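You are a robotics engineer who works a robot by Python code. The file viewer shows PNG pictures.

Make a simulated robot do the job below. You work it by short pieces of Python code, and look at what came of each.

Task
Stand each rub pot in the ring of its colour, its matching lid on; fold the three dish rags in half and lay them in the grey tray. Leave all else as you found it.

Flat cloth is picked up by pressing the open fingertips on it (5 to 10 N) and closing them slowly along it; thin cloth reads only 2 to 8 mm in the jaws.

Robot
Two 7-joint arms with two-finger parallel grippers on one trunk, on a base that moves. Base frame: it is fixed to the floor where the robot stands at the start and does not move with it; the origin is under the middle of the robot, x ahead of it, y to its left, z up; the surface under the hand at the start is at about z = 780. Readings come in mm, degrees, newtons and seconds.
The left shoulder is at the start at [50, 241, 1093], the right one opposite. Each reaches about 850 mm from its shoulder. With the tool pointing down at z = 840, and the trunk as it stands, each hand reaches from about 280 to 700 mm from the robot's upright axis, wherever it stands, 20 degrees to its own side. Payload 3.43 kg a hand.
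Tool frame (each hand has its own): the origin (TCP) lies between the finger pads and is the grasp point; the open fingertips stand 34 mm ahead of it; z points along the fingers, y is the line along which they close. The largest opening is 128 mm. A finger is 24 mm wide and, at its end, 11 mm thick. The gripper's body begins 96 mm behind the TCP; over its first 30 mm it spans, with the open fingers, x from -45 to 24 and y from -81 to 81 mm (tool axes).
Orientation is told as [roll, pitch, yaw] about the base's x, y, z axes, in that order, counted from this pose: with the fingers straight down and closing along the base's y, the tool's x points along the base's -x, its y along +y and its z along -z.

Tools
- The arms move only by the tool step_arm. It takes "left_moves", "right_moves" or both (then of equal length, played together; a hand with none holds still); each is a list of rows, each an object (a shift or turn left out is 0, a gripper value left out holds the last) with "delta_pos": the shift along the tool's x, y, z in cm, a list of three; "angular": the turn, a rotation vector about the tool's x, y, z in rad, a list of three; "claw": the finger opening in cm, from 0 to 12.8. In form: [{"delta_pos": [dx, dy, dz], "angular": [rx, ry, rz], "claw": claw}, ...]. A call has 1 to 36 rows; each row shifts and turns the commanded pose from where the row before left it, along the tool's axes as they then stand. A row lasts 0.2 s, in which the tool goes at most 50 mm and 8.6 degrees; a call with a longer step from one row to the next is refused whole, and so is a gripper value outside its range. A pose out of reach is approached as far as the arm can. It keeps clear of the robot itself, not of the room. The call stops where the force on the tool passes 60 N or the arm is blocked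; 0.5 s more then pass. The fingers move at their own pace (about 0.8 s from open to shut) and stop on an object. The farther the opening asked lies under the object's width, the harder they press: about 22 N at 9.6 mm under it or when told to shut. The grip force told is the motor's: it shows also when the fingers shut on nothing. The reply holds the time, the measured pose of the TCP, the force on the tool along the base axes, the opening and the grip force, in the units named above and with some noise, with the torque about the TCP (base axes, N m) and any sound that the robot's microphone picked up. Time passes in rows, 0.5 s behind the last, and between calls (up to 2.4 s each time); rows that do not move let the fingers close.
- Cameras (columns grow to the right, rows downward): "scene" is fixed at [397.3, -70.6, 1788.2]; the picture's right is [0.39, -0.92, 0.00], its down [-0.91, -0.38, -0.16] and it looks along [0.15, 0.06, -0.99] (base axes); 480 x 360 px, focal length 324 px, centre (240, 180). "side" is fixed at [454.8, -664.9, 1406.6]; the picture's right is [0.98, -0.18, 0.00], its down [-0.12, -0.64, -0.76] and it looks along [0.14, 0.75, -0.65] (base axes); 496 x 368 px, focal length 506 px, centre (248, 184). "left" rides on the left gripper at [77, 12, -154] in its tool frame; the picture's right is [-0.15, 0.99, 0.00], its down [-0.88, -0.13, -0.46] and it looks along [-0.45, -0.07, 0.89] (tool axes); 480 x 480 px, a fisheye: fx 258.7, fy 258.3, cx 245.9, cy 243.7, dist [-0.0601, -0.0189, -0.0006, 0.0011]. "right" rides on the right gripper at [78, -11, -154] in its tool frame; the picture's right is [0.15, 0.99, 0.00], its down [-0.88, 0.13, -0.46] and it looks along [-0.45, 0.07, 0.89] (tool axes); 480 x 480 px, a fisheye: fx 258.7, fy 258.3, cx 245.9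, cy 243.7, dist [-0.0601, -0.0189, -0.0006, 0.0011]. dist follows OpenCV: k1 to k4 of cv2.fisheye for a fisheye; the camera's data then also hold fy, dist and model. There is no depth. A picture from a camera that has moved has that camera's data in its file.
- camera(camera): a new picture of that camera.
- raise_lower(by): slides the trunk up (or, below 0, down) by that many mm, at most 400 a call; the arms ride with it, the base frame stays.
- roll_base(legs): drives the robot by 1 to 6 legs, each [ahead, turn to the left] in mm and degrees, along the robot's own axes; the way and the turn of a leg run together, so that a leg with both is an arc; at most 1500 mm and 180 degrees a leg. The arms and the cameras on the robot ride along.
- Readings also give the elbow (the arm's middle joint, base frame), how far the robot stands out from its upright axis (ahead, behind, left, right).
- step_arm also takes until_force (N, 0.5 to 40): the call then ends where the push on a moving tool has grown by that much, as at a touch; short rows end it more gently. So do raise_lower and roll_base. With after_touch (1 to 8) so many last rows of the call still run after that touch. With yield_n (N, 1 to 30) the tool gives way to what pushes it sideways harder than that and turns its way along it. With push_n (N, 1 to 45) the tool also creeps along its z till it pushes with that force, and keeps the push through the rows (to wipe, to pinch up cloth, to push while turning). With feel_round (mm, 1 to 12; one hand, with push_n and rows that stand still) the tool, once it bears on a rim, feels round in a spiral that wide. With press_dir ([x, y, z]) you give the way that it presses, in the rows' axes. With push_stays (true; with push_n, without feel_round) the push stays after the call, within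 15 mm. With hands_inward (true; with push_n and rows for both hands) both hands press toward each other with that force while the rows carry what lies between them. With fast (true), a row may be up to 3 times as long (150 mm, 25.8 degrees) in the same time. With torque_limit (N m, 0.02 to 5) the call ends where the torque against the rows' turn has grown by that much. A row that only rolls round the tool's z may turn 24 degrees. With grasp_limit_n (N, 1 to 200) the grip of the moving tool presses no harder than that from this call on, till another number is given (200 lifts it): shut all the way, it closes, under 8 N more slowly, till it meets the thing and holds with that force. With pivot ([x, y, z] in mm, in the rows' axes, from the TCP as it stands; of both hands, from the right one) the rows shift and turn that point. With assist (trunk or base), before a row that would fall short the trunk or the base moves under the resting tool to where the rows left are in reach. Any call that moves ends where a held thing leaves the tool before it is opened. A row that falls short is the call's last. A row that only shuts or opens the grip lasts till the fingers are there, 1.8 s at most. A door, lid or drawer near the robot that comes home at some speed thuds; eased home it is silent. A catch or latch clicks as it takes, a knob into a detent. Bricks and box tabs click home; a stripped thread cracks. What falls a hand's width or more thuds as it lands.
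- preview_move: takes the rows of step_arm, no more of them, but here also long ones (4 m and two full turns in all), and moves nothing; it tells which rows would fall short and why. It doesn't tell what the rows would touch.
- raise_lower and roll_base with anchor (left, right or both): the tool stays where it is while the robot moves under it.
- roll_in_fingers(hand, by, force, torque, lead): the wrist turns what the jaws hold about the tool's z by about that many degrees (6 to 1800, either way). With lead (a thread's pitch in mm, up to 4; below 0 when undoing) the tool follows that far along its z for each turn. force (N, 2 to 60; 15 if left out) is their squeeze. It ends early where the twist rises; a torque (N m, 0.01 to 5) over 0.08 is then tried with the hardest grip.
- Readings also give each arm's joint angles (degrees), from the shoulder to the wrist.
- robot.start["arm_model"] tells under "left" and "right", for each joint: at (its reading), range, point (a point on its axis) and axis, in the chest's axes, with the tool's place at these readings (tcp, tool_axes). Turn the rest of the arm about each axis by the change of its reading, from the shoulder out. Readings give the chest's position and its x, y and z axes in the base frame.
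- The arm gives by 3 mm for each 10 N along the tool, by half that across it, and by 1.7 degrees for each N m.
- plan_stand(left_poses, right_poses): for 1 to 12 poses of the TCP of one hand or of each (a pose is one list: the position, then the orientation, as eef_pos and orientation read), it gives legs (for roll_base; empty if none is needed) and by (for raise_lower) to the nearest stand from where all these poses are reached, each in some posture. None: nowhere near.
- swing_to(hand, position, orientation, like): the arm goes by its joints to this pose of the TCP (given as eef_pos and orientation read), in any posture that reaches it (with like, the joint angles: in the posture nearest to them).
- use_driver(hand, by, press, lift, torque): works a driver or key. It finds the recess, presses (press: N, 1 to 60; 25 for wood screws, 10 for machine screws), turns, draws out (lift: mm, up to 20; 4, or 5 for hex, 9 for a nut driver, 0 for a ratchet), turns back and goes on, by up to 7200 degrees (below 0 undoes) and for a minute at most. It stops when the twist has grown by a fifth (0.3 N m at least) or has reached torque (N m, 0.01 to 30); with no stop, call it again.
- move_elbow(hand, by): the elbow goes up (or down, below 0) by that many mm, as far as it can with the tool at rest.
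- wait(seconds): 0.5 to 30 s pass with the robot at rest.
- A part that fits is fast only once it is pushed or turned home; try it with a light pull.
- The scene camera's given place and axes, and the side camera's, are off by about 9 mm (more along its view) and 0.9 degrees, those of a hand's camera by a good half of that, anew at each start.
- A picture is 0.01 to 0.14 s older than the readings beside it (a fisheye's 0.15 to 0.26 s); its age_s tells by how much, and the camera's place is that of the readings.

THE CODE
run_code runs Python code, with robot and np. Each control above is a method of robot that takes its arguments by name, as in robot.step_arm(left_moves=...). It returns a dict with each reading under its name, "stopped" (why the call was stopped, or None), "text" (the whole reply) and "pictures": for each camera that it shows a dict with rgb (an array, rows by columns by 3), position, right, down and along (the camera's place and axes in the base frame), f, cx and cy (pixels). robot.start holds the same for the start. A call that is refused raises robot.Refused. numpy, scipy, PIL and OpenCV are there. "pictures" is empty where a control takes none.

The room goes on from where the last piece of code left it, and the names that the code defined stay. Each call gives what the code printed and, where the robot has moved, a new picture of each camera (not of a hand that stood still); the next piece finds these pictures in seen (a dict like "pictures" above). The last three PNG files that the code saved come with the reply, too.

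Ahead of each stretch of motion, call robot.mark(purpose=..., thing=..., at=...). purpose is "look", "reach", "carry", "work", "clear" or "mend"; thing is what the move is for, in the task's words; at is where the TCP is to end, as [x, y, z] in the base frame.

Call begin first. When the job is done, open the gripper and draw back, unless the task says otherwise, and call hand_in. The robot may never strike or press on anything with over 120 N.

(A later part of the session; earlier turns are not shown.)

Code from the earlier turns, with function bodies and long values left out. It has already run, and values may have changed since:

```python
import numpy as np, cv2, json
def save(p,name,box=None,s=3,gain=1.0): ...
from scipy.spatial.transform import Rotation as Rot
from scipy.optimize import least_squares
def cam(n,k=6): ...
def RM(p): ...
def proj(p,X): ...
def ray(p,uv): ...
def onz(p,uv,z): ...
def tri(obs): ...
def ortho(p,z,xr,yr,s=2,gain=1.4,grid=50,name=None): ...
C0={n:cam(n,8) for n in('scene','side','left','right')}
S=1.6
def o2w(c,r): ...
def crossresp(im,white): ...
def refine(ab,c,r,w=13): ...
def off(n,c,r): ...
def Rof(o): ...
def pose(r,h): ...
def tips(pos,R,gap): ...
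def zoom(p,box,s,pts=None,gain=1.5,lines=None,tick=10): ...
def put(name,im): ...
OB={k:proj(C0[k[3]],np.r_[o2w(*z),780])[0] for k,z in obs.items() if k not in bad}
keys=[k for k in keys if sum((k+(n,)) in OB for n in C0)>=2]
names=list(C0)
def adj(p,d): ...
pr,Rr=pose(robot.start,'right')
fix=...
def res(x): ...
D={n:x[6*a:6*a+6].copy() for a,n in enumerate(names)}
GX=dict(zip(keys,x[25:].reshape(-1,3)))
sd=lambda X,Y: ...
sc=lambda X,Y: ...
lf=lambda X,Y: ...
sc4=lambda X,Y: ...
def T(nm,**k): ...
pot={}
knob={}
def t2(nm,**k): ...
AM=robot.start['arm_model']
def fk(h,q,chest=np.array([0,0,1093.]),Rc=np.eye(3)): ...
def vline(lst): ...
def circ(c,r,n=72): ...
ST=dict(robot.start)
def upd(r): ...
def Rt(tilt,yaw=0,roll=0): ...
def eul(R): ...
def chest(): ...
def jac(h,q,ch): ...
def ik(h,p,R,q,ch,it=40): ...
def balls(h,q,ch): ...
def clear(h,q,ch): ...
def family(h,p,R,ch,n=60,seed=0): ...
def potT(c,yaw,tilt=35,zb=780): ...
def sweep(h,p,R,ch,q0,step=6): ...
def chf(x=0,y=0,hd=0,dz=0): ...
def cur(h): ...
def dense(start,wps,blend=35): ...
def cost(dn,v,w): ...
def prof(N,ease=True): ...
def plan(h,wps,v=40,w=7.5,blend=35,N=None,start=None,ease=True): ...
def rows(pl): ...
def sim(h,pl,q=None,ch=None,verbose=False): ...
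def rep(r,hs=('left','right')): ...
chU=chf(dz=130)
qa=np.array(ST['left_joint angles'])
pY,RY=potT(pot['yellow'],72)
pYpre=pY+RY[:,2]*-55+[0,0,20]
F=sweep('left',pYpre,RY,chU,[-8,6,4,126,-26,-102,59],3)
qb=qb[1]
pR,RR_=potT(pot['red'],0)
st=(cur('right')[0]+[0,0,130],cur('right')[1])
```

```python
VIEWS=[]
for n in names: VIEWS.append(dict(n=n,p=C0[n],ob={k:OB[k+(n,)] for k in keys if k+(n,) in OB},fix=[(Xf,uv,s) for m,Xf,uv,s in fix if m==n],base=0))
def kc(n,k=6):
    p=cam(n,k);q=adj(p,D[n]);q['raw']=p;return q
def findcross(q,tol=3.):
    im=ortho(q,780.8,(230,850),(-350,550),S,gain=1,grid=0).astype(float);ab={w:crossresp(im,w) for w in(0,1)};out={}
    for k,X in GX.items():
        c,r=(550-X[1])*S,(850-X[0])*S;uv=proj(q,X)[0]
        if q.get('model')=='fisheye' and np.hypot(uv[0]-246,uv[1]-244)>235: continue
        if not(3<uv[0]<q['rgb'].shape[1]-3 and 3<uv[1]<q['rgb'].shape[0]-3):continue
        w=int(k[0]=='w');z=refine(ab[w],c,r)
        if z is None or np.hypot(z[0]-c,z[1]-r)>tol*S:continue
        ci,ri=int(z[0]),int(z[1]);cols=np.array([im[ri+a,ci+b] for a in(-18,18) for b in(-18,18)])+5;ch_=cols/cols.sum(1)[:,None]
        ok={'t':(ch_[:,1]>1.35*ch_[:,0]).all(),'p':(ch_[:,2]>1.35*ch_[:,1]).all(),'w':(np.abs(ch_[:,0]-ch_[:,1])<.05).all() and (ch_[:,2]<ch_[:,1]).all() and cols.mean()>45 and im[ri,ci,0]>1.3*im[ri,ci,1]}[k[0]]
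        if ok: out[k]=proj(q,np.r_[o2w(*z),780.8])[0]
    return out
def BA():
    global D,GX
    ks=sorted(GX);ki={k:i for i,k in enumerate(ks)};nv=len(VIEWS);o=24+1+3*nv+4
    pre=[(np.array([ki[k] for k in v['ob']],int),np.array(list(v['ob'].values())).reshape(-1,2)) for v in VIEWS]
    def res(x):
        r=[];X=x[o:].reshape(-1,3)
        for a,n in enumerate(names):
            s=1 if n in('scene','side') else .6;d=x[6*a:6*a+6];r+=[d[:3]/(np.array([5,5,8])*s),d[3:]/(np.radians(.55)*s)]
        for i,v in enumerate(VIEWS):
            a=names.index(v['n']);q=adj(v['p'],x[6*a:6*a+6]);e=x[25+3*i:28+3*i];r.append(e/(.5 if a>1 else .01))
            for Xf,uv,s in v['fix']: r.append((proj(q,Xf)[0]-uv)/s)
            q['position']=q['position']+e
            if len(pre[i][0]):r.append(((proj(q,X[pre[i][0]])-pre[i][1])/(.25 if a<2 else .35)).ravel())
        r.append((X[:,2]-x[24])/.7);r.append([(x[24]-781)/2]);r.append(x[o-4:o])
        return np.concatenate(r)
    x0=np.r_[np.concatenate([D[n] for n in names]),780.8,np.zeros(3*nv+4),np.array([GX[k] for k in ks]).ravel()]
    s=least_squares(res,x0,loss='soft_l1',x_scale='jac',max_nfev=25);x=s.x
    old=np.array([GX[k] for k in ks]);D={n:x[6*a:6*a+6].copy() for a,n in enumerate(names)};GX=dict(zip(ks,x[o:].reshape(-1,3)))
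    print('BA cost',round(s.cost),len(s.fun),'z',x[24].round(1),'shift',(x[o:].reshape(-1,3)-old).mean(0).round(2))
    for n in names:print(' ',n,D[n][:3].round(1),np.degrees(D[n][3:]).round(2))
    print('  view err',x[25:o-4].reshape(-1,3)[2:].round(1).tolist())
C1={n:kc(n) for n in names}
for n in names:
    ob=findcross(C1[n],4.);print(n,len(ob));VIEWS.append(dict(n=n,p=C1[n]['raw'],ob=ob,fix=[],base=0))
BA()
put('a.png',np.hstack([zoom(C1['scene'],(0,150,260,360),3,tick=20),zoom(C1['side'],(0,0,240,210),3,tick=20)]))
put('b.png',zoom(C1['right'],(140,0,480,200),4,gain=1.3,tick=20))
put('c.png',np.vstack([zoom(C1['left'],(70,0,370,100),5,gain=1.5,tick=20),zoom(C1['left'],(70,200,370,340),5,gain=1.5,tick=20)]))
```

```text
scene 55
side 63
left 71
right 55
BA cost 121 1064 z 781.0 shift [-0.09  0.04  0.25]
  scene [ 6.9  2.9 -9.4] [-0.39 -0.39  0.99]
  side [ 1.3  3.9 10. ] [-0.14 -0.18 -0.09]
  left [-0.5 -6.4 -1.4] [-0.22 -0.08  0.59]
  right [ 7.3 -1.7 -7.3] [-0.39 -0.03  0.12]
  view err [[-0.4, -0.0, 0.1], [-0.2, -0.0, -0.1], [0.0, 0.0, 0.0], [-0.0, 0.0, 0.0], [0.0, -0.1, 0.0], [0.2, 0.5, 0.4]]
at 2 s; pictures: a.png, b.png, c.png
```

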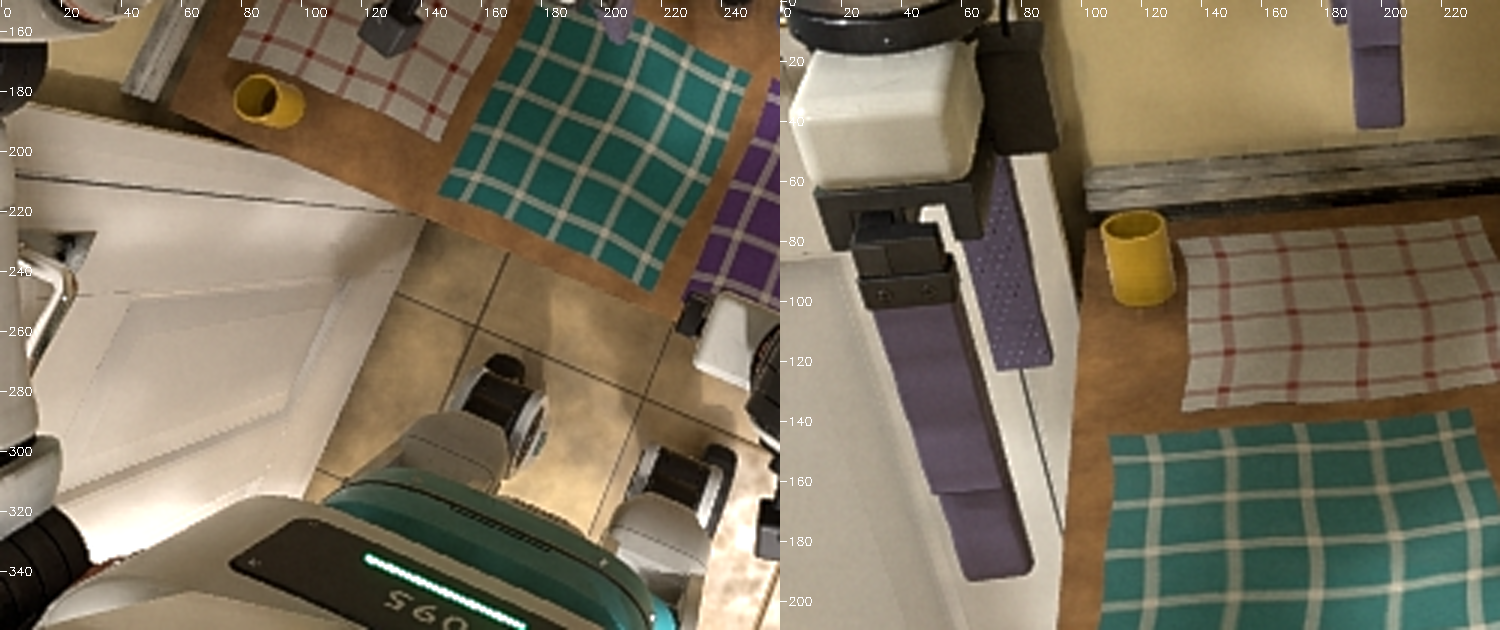

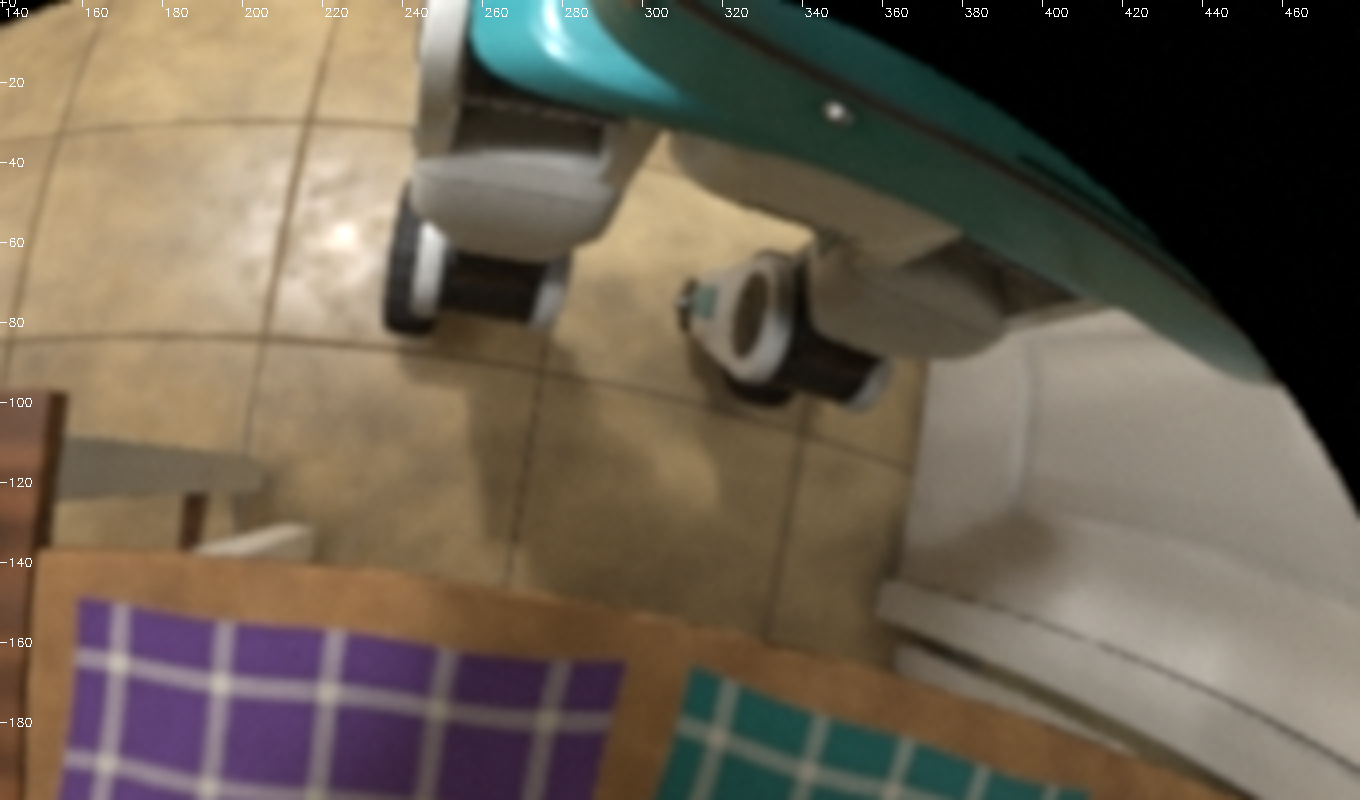

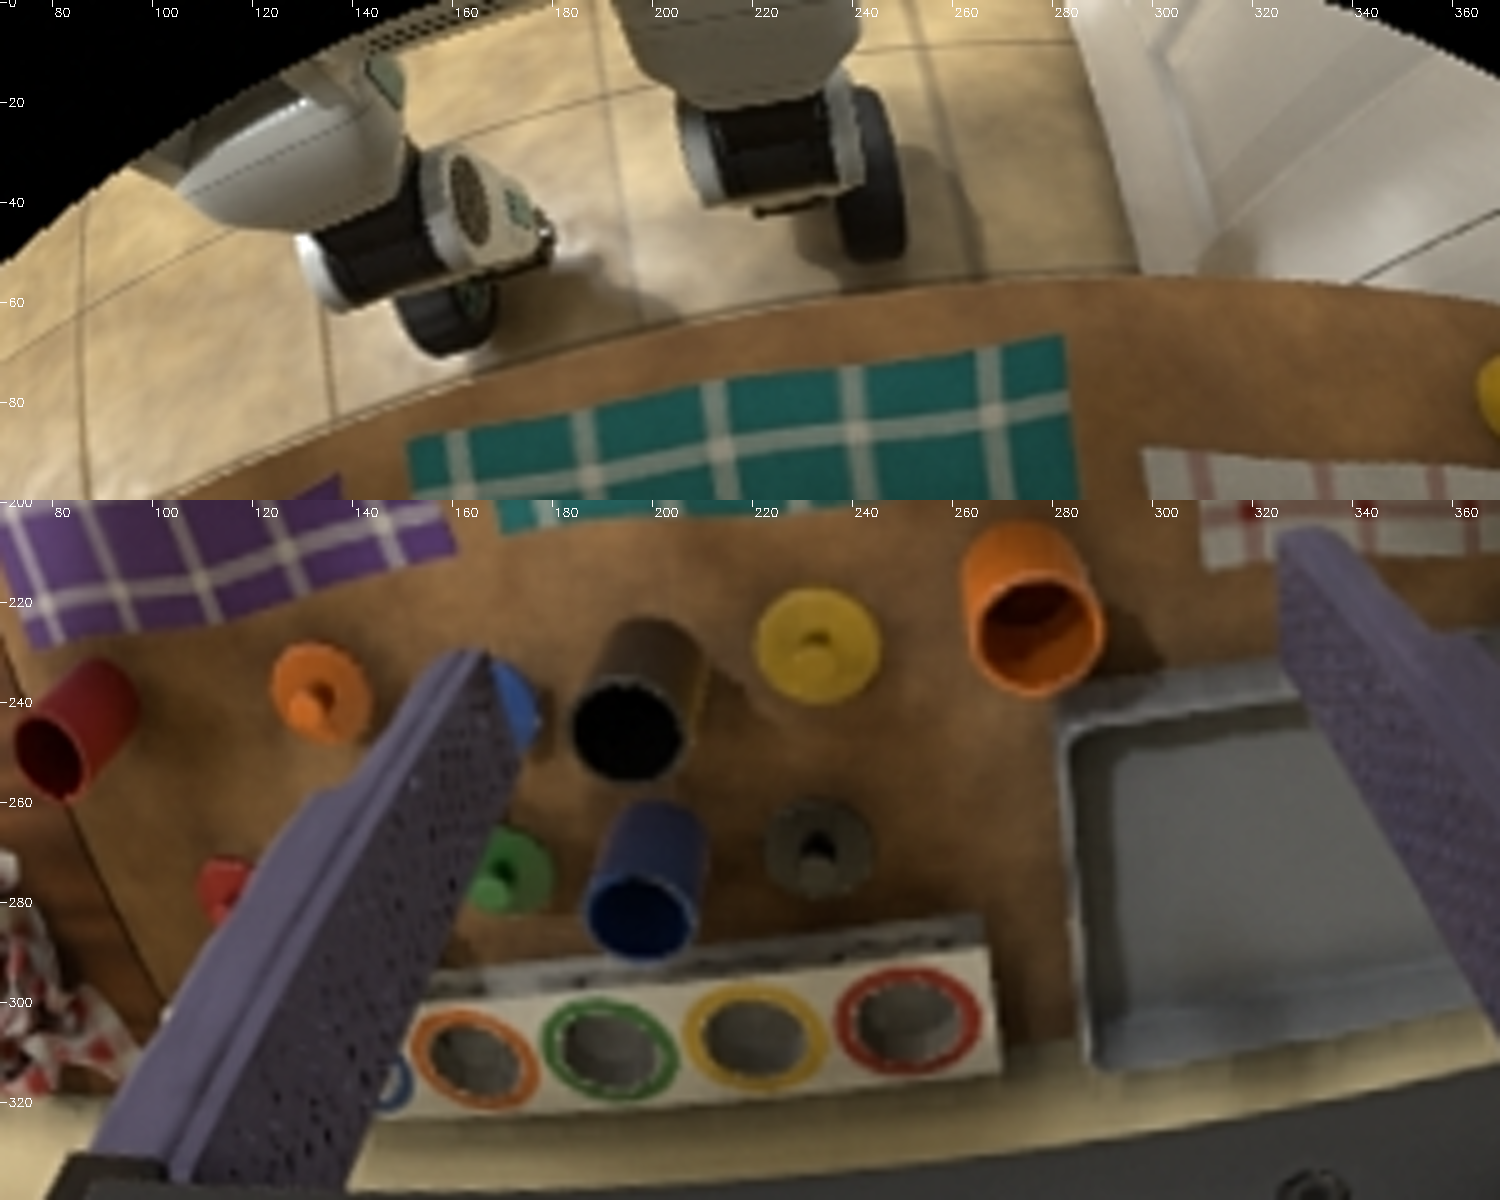

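```python
def mv(h,wps,v=40,w=8,blend=35,dry=False,show=True,**kw):
    pl=plan(h,wps,v,w,blend);
    if dry: return sim(h,pl)
    r=robot.step_arm(**{h+'_moves':rows(pl)},**kw);rep(r,(h,))
    print('  aim',np.round(wps[-1][0],1),'err',(np.array(r[h+'_eef_pos'])-wps[-1][0]).round(1));return r
def potT(c,yaw,tilt=35,zb=780,roll=0):
    t=np.radians(tilt);f=np.array([np.cos(np.radians(yaw)),np.sin(np.radians(yaw)),0])
    a=-2+12*np.cos(t)-34*np.sin(t);z=30+12*np.sin(t)+34*np.cos(t)
    return np.r_[c[:2],zb+z]+a*f,Rt(tilt,yaw,roll)
pR,RR_=potT(pot['red'],0,33,roll=180);pre=pR+[-15,0,48]
p0=cur('right')[0]
wp=[((p0+pre)/2+[0,0,15],Rt(16,0,-90),72),(pre,RR_,72)]
qs=mv('right',wp,dry=True)
pl=plan('right',wp,40,8);print(robot.preview_move(right_moves=rows(pl))['text'])
robot.mark(purpose='reach',thing='red rub pot',at=list(pR))
r=mv('right',wp)
```

```text
sim right 26 rows; clear (78, 'cam-shelfR') err 0.1 jmargin 17 end q [  66.   52.  -83.  100. -134.   61.   58.] elbow [ 240. -473. 1143.]
every row is in reach
t 7.7 stopped None chest [0.0, -0.0, 1222.9]
  right [579.9, -265.8, 893.7] [0.0, 33.1, 179.9] F [-1.4, -0.9, -0.4] gap 71.7 0.1 q [66.4, 52.0, -82.7, 100.0, -134.1, 61.0, 57.7] el [240.0, -473.0, 1143.0] (79, 'cam-shelfR')
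  NOTE ["right joints allow a turn about the tool's z of: [150.0, -260.0]"]
  aim [ 580.3 -265.9  893.1] err [-0.4  0.1  0.6]
at 8 s; pictures: scene, right, side
```

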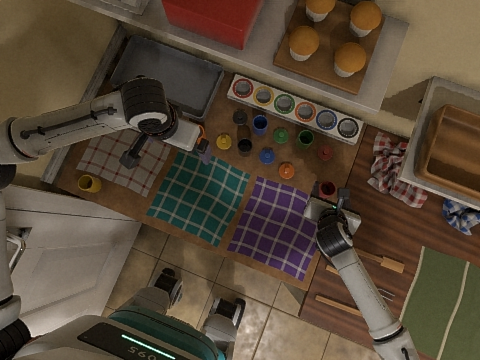

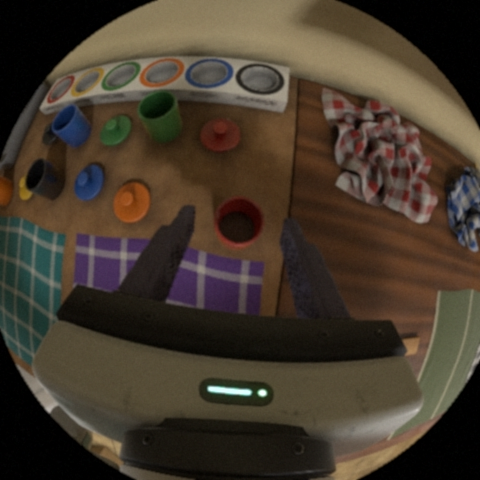

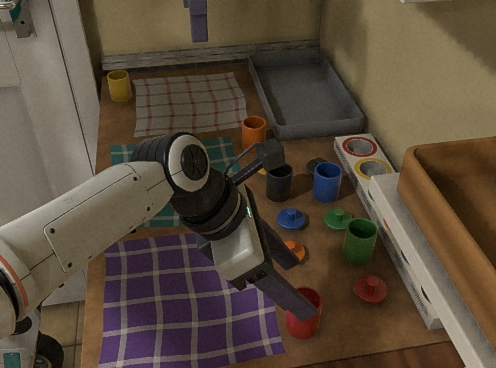

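```python
C2={n:kc(n,8) for n in('right','side','scene')}
ob=findcross(C2['right'],4.);print(len(ob));VIEWS.append(dict(n='right',p=C2['right']['raw'],ob=ob,fix=[],base=0))
BA()
def re(q,n): 
    raw=q.get('raw',q);o=adj(raw,D[n]);o['raw']=raw;return o
C2={n:re(C2[n],n) for n in C2};C1={n:re(C1[n],n) for n in C1};K={n:re(C0[n],n) for n in C0}
ringc=['red','yellow','green','orange','blue','black']
ring={c:np.array([818,92.5-71.65*i,806.5]) for i,c in enumerate(ringc)}
def allL(): return [circ(c,23.4) for c in pot.values()]+[circ([c[0],c[1],790],25) for c in knob.values()]+[circ(c,8) for c in knob.values()]+[circ(c,r) for c in ring.values() for r in(25.3,33.5)]
put('a.png',zoom(C2['right'],(0,40,320,270),5,gain=1.8,lines=allL(),pts=tips(*cur('right'),71.7),tick=20))
put('b.png',zoom(C2['right'],(100,40,320,270),6,gain=1.8,tick=20))
put('c.png',zoom(C2['side'],(0,0,380,368),4,gain=1.5,tick=20,pts=tips(*cur('right'),71.7)))
```

```text
0
BA cost 121 1067 z 781.0 shift [ 0. -0. -0.]
  scene [ 6.9  2.9 -9.4] [-0.39 -0.39  0.99]
  side [ 1.3  3.9 10. ] [-0.14 -0.18 -0.09]
  left [-0.5 -6.4 -1.4] [-0.22 -0.08  0.59]
  right [ 7.3 -1.7 -7.3] [-0.39 -0.03  0.12]
  view err [[-0.4, -0.0, 0.1], [-0.2, -0.0, -0.1], [0.0, 0.0, 0.0], [-0.0, 0.0, 0.0], [0.0, -0.1, 0.0], [0.2, 0.5, 0.4], [0.0, 0.0, -0.0]]
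at 8 s; pictures: a.png, b.png, c.png
```

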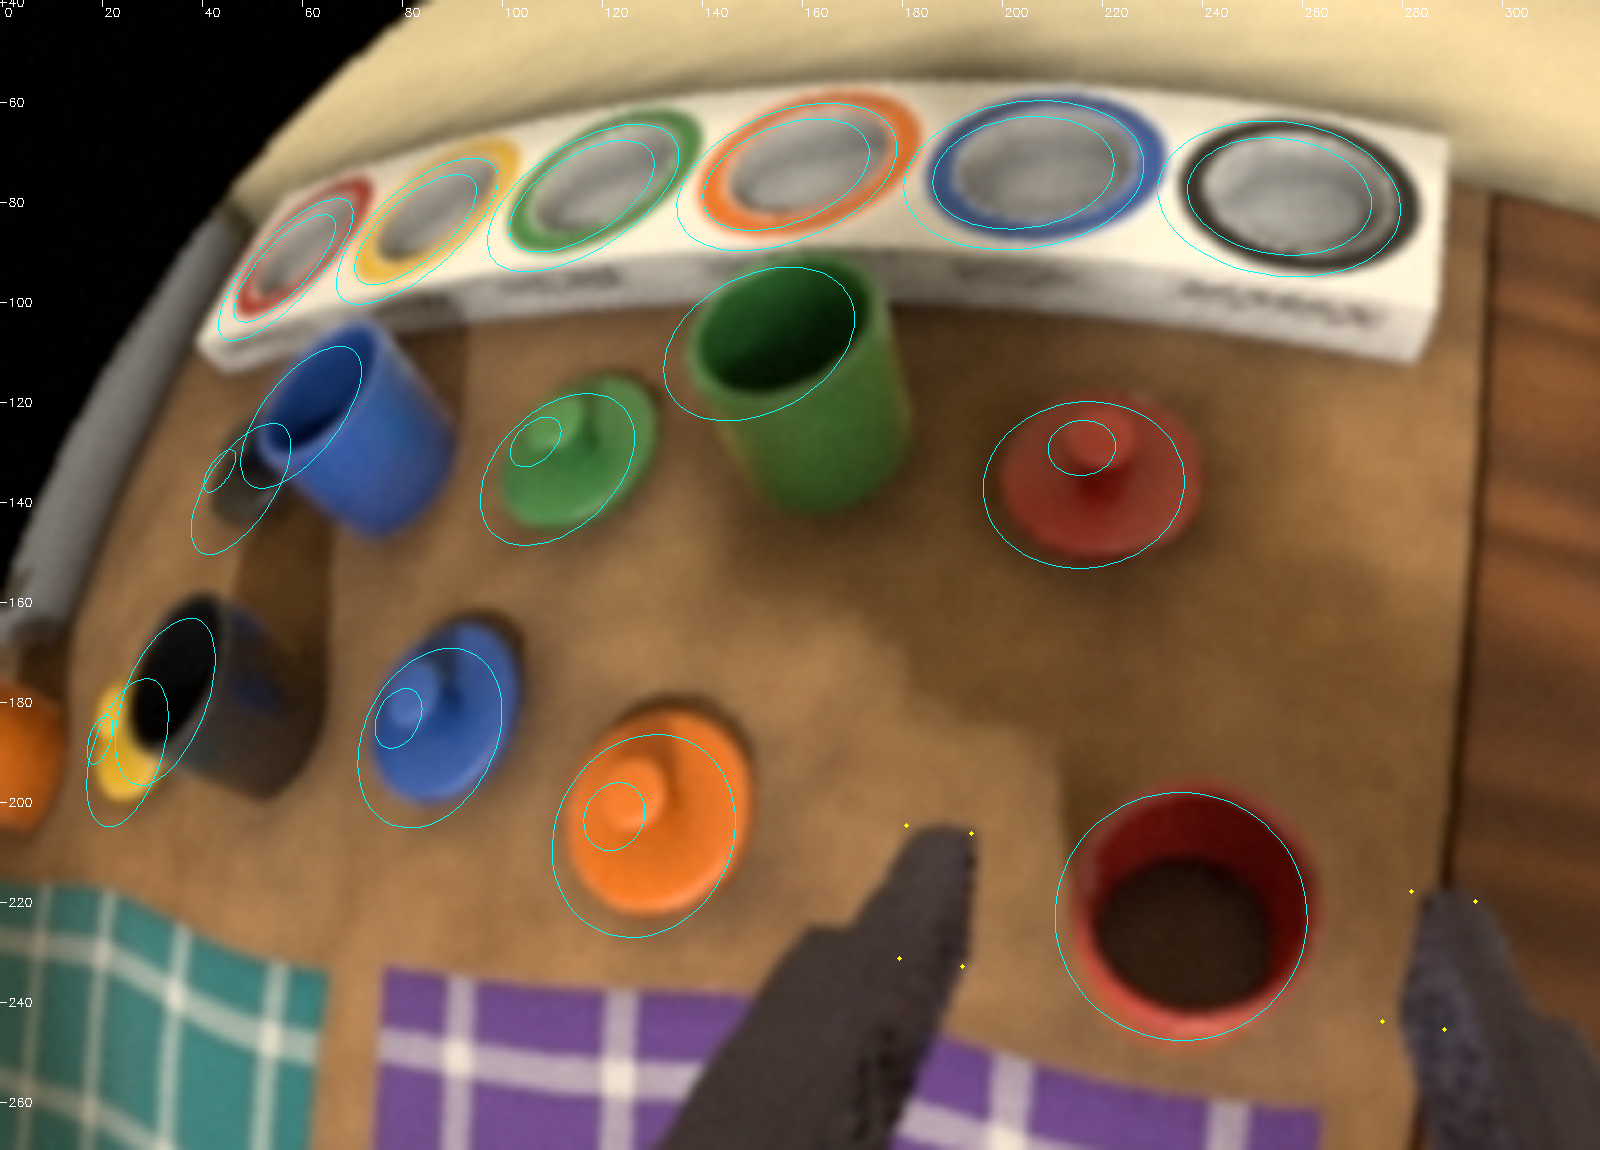

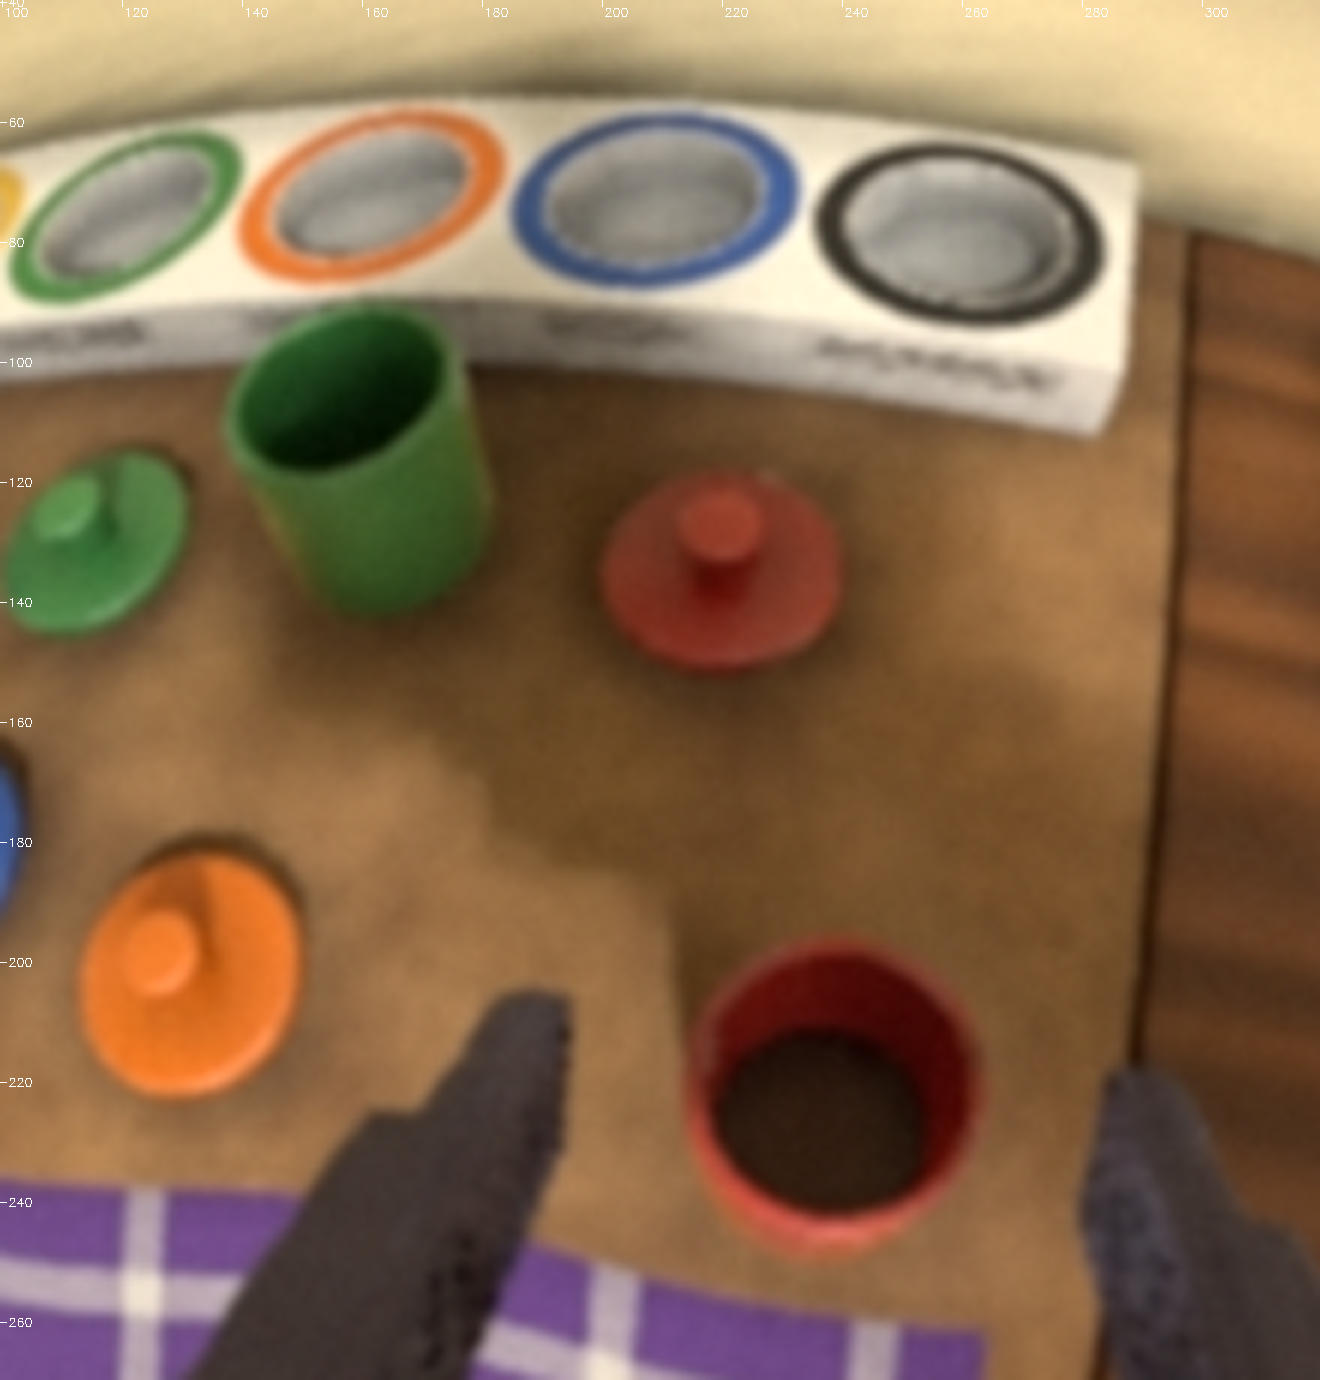

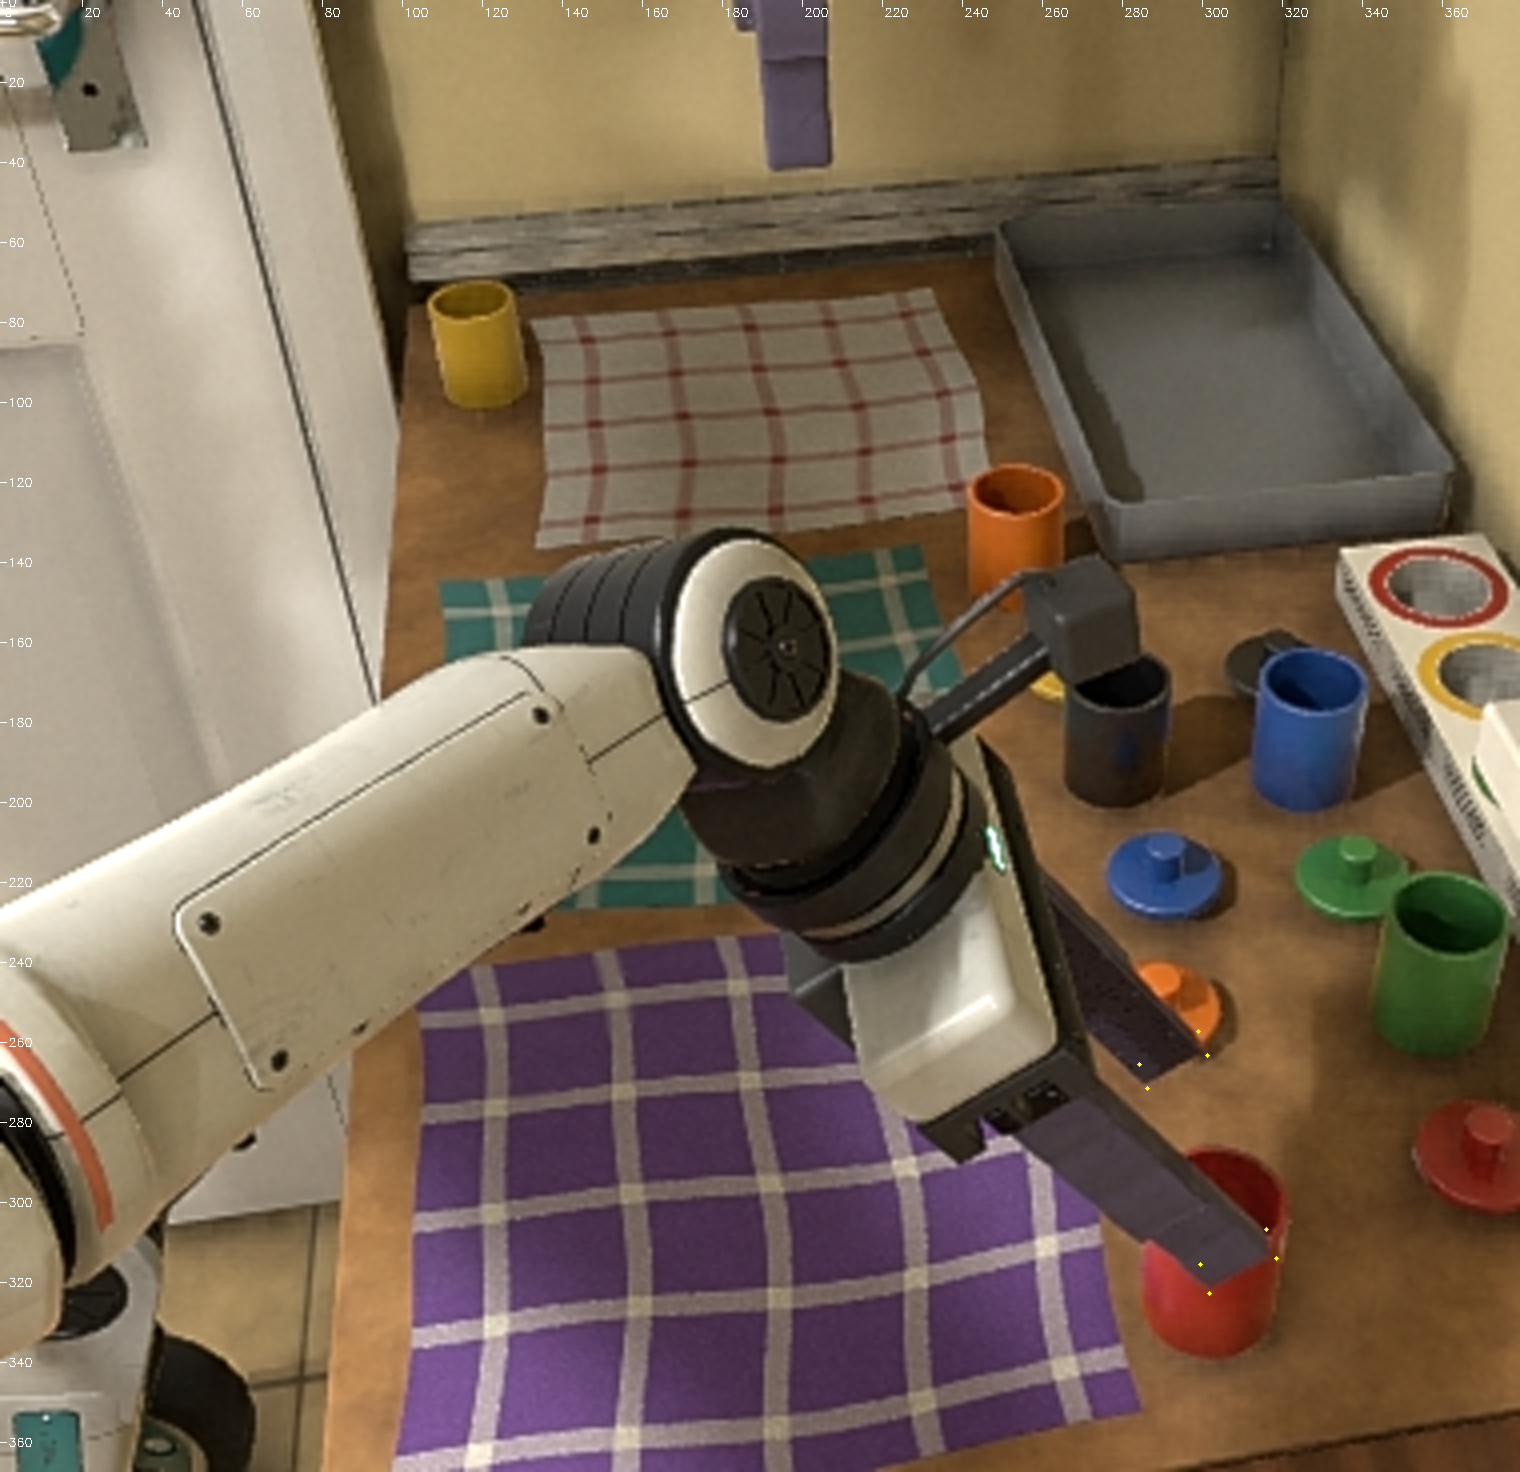

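```python
ob=findcross(C2['right'],8.);print(len(ob),sorted(ob));VIEWS[-1]['ob']=ob
for k in ob: print(k,(proj(C2['right'],GX[k])[0]-ob[k]).round(1))
pr2,Rr2=cur('right')
print({k:v for k,v in C2['right']['raw'].items() if k!='rgb'})
print('mount',Rr2.T@(C2['right']['raw']['position']-pr2),(RM(C2['right']['raw'])@Rr2).round(4))
print('mount0',Rr.T@(C0['right']['position']-pr),(RM(C0['right'])@Rr).round(4))
im=ortho(C2['right'],780.8,(480,700),(-330,100),3,gain=1.6,grid=0)
for k,X in GX.items(): cv2.circle(im,(int((100-X[1])*3),int((700-X[0])*3)),3,(255,255,0),-1)
put('a.png',im)
```

```text
5 [('p', 0, 0), ('p', 0, 1), ('p', 0, 3), ('p', 0, 4), ('t', 1, 4)]
('p', 0, 0) [-1.8  5. ]
('p', 0, 1) [-2.4  5.3]
('p', 0, 3) [-2.   3.3]
('p', 0, 4) [-1.1  3.5]
('t', 1, 4) [-0.7  5. ]
{'position': array([ 561.4, -254.8, 1065.6]), 'right': array([ 0.121 , -0.9894,  0.0811]), 'down': array([-0.9867, -0.1288, -0.0988]), 'along': array([ 0.1082, -0.0681, -0.9918]), 'f': 258.7, 'cx': 245.9, 'cy': 243.7, 'fy': 258.3, 'dist': array([-0.0601, -0.0189, -0.0006,  0.0011]), 'model': 'fisheye', 'age_s': 0.24}
mount [  78.36107141  -10.96769467 -154.11720268] [[ 0.1471  0.9891 -0.0009]
 [-0.8804  0.1305 -0.456 ]
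 [-0.4509  0.0679  0.89  ]]
mount0 [  77.21847586  -12.06412128 -154.55268993] [[ 0.1464  0.9892  0.0004]
 [-0.8804  0.1305 -0.456 ]
 [-0.4511  0.0664  0.89  ]]
at 8 s; pictures: a.png
```

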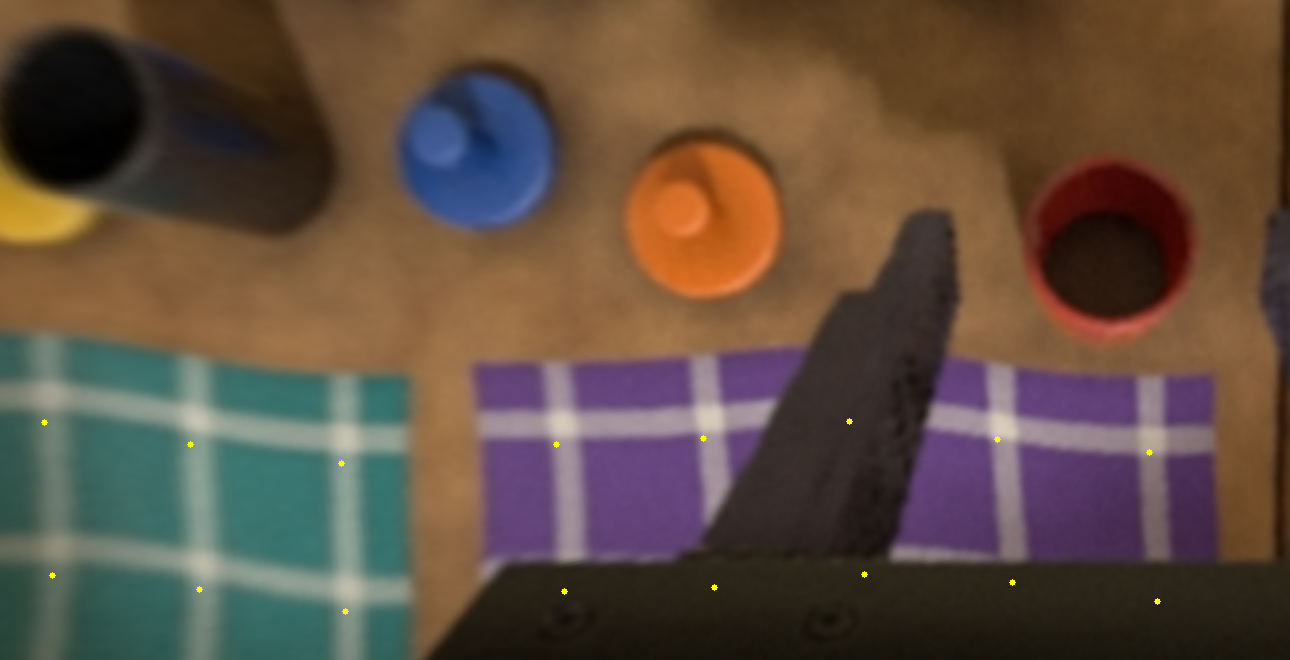

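```python
q=C2['right'];ob={}
for k,(c,r) in {('t',0,2):(48,396),('t',0,3):(195,419),('t',0,4):(345,440),('t',1,2):(56,548),('t',1,3):(203,566),('t',1,4):(349,590),('p',0,0):(561,423),('p',0,1):(708,418),('p',0,3):(1002,427),('p',0,4):(1152,441)}.items():
    im=ortho(q,780.8,(230,850),(-350,550),S,gain=1,grid=0).astype(float) if not ob else im
    ab=crossresp(im,0) if not ob else ab
    w=np.array([700-r/3,100-c/3]);z=refine(ab,(550-w[1])*S,(850-w[0])*S,6)
    ob[k]=proj(q,np.r_[o2w(*z),780.8])[0];print(k,(o2w(*z)-w).round(1))
VIEWS[-1]['ob']=ob
VIEWS[-1]['fix']=[(pr2+Rr2@[0,-35.85,34],(193.5,218.7),.7),(pr2+Rr2@[0,35.85,34],(281.3,230.7),.7)]
BA()
C2={n:re(C2[n],n) for n in C2};C1={n:re(C1[n],n) for n in C1};K={n:re(C0[n],n) for n in C0}
for v in VIEWS:
    qq=adj(v['p'],D[v['n']]);e=np.array([proj(qq,GX[k])[0]-u for k,u in v['ob'].items()]);print(v['n'],e.mean(0).round(2),e.std(0).round(2),[(proj(qq,X)[0]-u).round(1).tolist() for X,u,s in v['fix']])
put('a.png',zoom(C2['right'],(0,40,320,270),5,gain=1.8,lines=allL(),pts=tips(*cur('right'),71.7),tick=20))
```

```text
('t', 0, 2) [ 0.1 -0.6]
('t', 0, 3) [ 0.  -0.3]
('t', 0, 4) [ 0.3 -0.1]
('t', 1, 2) [-0. -0.]
('t', 1, 3) [0.6 0.1]
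('t', 1, 4) [0.3 0.3]
('p', 0, 0) [-0.4 -0.2]
('p', 0, 1) [ 0.1 -0.7]
('p', 0, 3) [-0.2 -0.2]
('p', 0, 4) [0.3 0. ]
BA cost 161 1091 z 780.6 shift [ 0.73 -0.23 -0.44]
  scene [  6.3   2.8 -10.8] [-0.35 -0.32  0.9 ]
  side [3.1 3.9 8.7] [-0.16 -0.23 -0.16]
  left [-0.4 -6.6 -1.5] [-0.31 -0.06  0.51]
  right [ 6.9 -1.3 -7.6] [-0.42 -0.08  0.01]
  view err [[-0.1, -0.0, 0.1], [-0.1, -0.1, -0.2], [0.0, 0.0, 0.0], [-0.0, 0.0, 0.0], [0.1, -0.0, 0.2], [0.2, 0.7, 0.5], [-4.9, 0.1, 0.2]]
scene [0.   0.02] [0.1  0.15] []
side [-0.03  0.01] [0.34 0.1 ] [[0.6, -0.2], [-0.4, -1.1], [-1.6, -0.2], [-2.2, -1.2]]
left [-0.02 -0.07] [0.11 0.16] [[0.6, 0.1], [-0.5, -0.2]]
right [-0.05 -0.13] [0.13 0.19] [[1.0, -0.8], [-0.3, -0.8]]
scene [-0.01 -0.02] [0.1  0.17] []
side [ 0.01 -0.02] [0.19 0.12] []
left [-0.01  0.06] [0.11 0.15] []
right [0.29 0.24] [0.12 0.15] []
right [-0.46  3.44] [0.39 0.84] [[0.1, 0.4], [-1.8, -0.2]]
at 8 s; pictures: a.png
```

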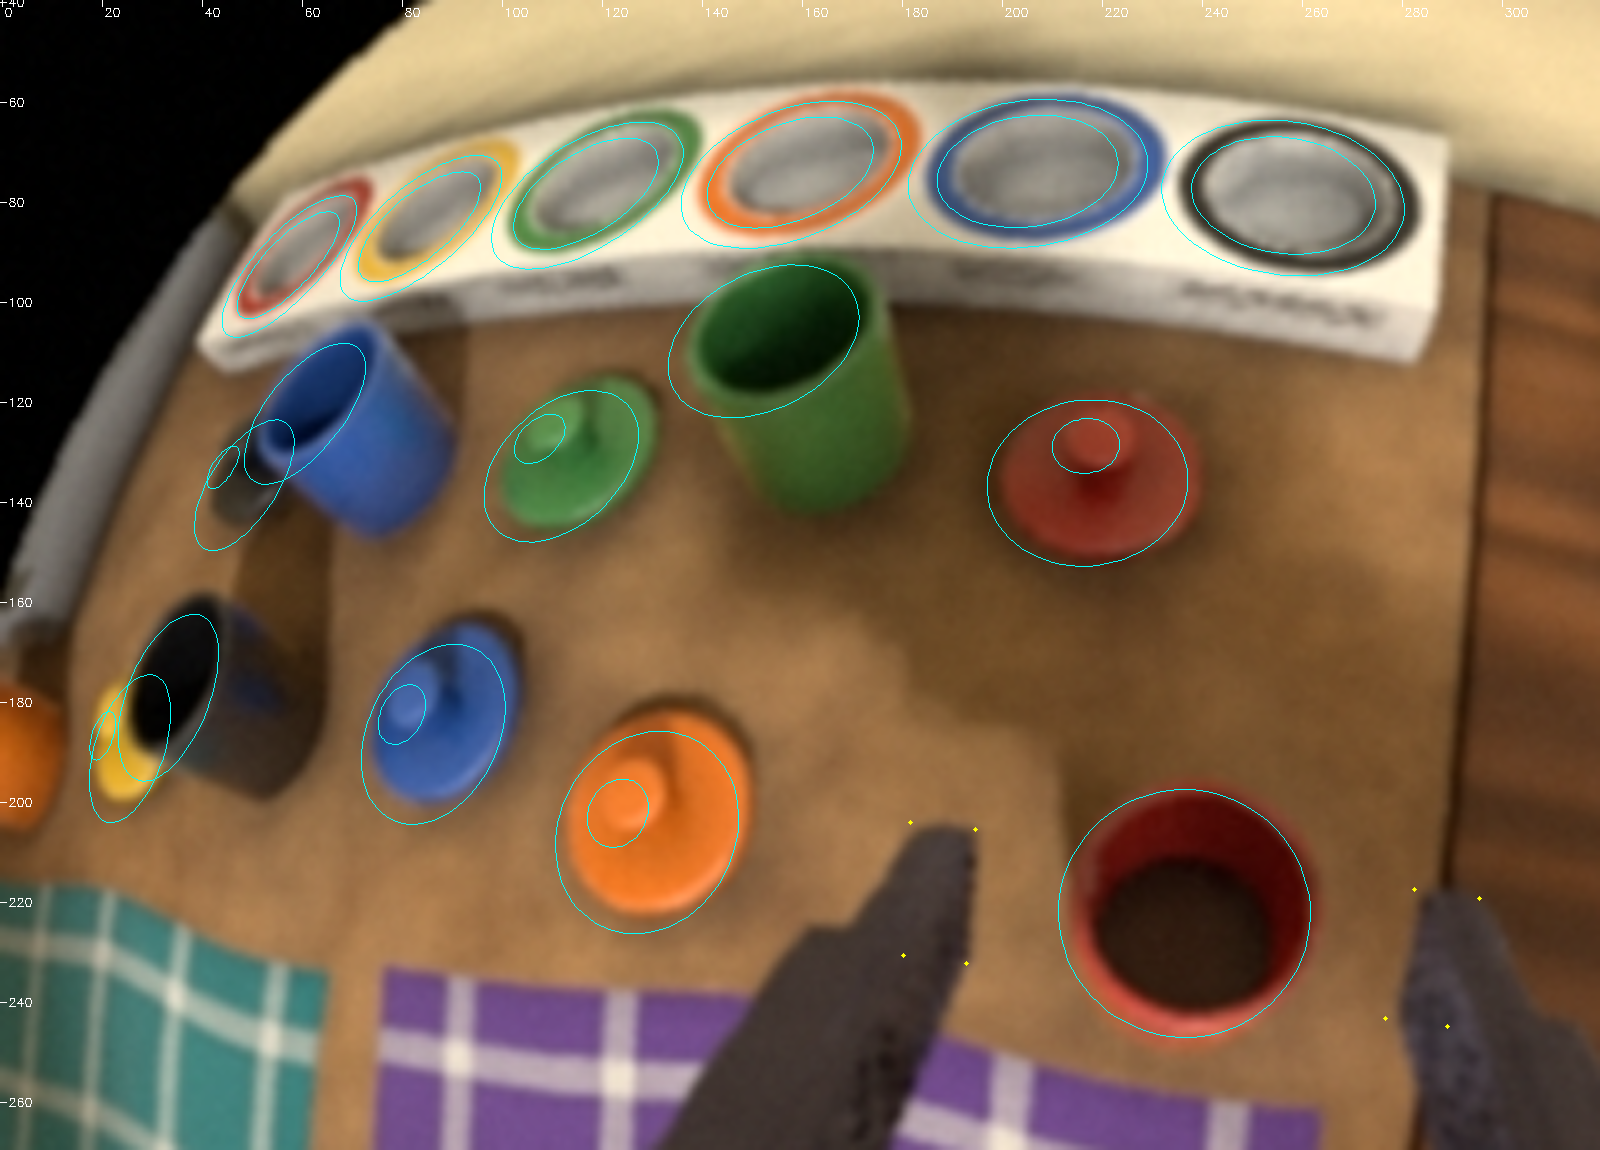

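```python
r=rep(robot.wait(seconds=0.5))
q3=kc('right',8)
print(q3['raw']['position'],C2['right']['raw']['position'],np.degrees(Rot.from_matrix(RM(q3['raw'])@RM(C2['right']['raw']).T).as_rotvec()))
ob=findcross(q3,8.);print({k:(ob[k]-VIEWS[-1]['ob'][k]).round(1).tolist() for k in ob if k in VIEWS[-1]['ob']})
put('a.png',zoom(q3,(0,40,320,270),5,gain=1.8,lines=allL(),pts=tips(*cur('right'),71.7),tick=20))
```

```text
t 8.2 stopped None chest [0.0, -0.0, 1222.9]
  left [514.5, 128.8, 1104.8] [-0.1, 0.0, 0.1] F [-1.3, 1.1, -0.6] gap 127.8 0.1 q [103.9, 26.3, -89.5, 80.3, 101.3, -98.5, 55.0] el [328.0, 361.0, 1292.0] (19, 'elbow-door')
  right [580.0, -265.8, 893.8] [0.1, 33.1, -179.9] F [-1.5, -1.0, -0.3] gap 71.7 0.1 q [66.4, 52.0, -82.7, 100.0, -134.2, 61.0, 57.6] el [240.0, -473.0, 1143.0] (79, 'cam-shelfR')
[ 561.4 -254.5 1065.6] [ 561.4 -254.8 1065.6] [-0.01936987 -0.09105435  0.11436084]
{('p', 0, 0): [-0.4, 3.4], ('p', 0, 1): [-0.7, 3.1], ('p', 0, 3): [0.1, 2.0], ('p', 0, 4): [0.4, 1.7], ('t', 0, 2): [-0.7, 4.1], ('t', 0, 3): [-0.7, 4.1], ('t', 0, 4): [-0.5, 3.8], ('t', 1, 2): [-0.2, 4.3], ('t', 1, 3): [-0.1, 4.1], ('t', 1, 4): [-0.1, 3.8]}
at 8 s; pictures: scene, side, a.png
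```

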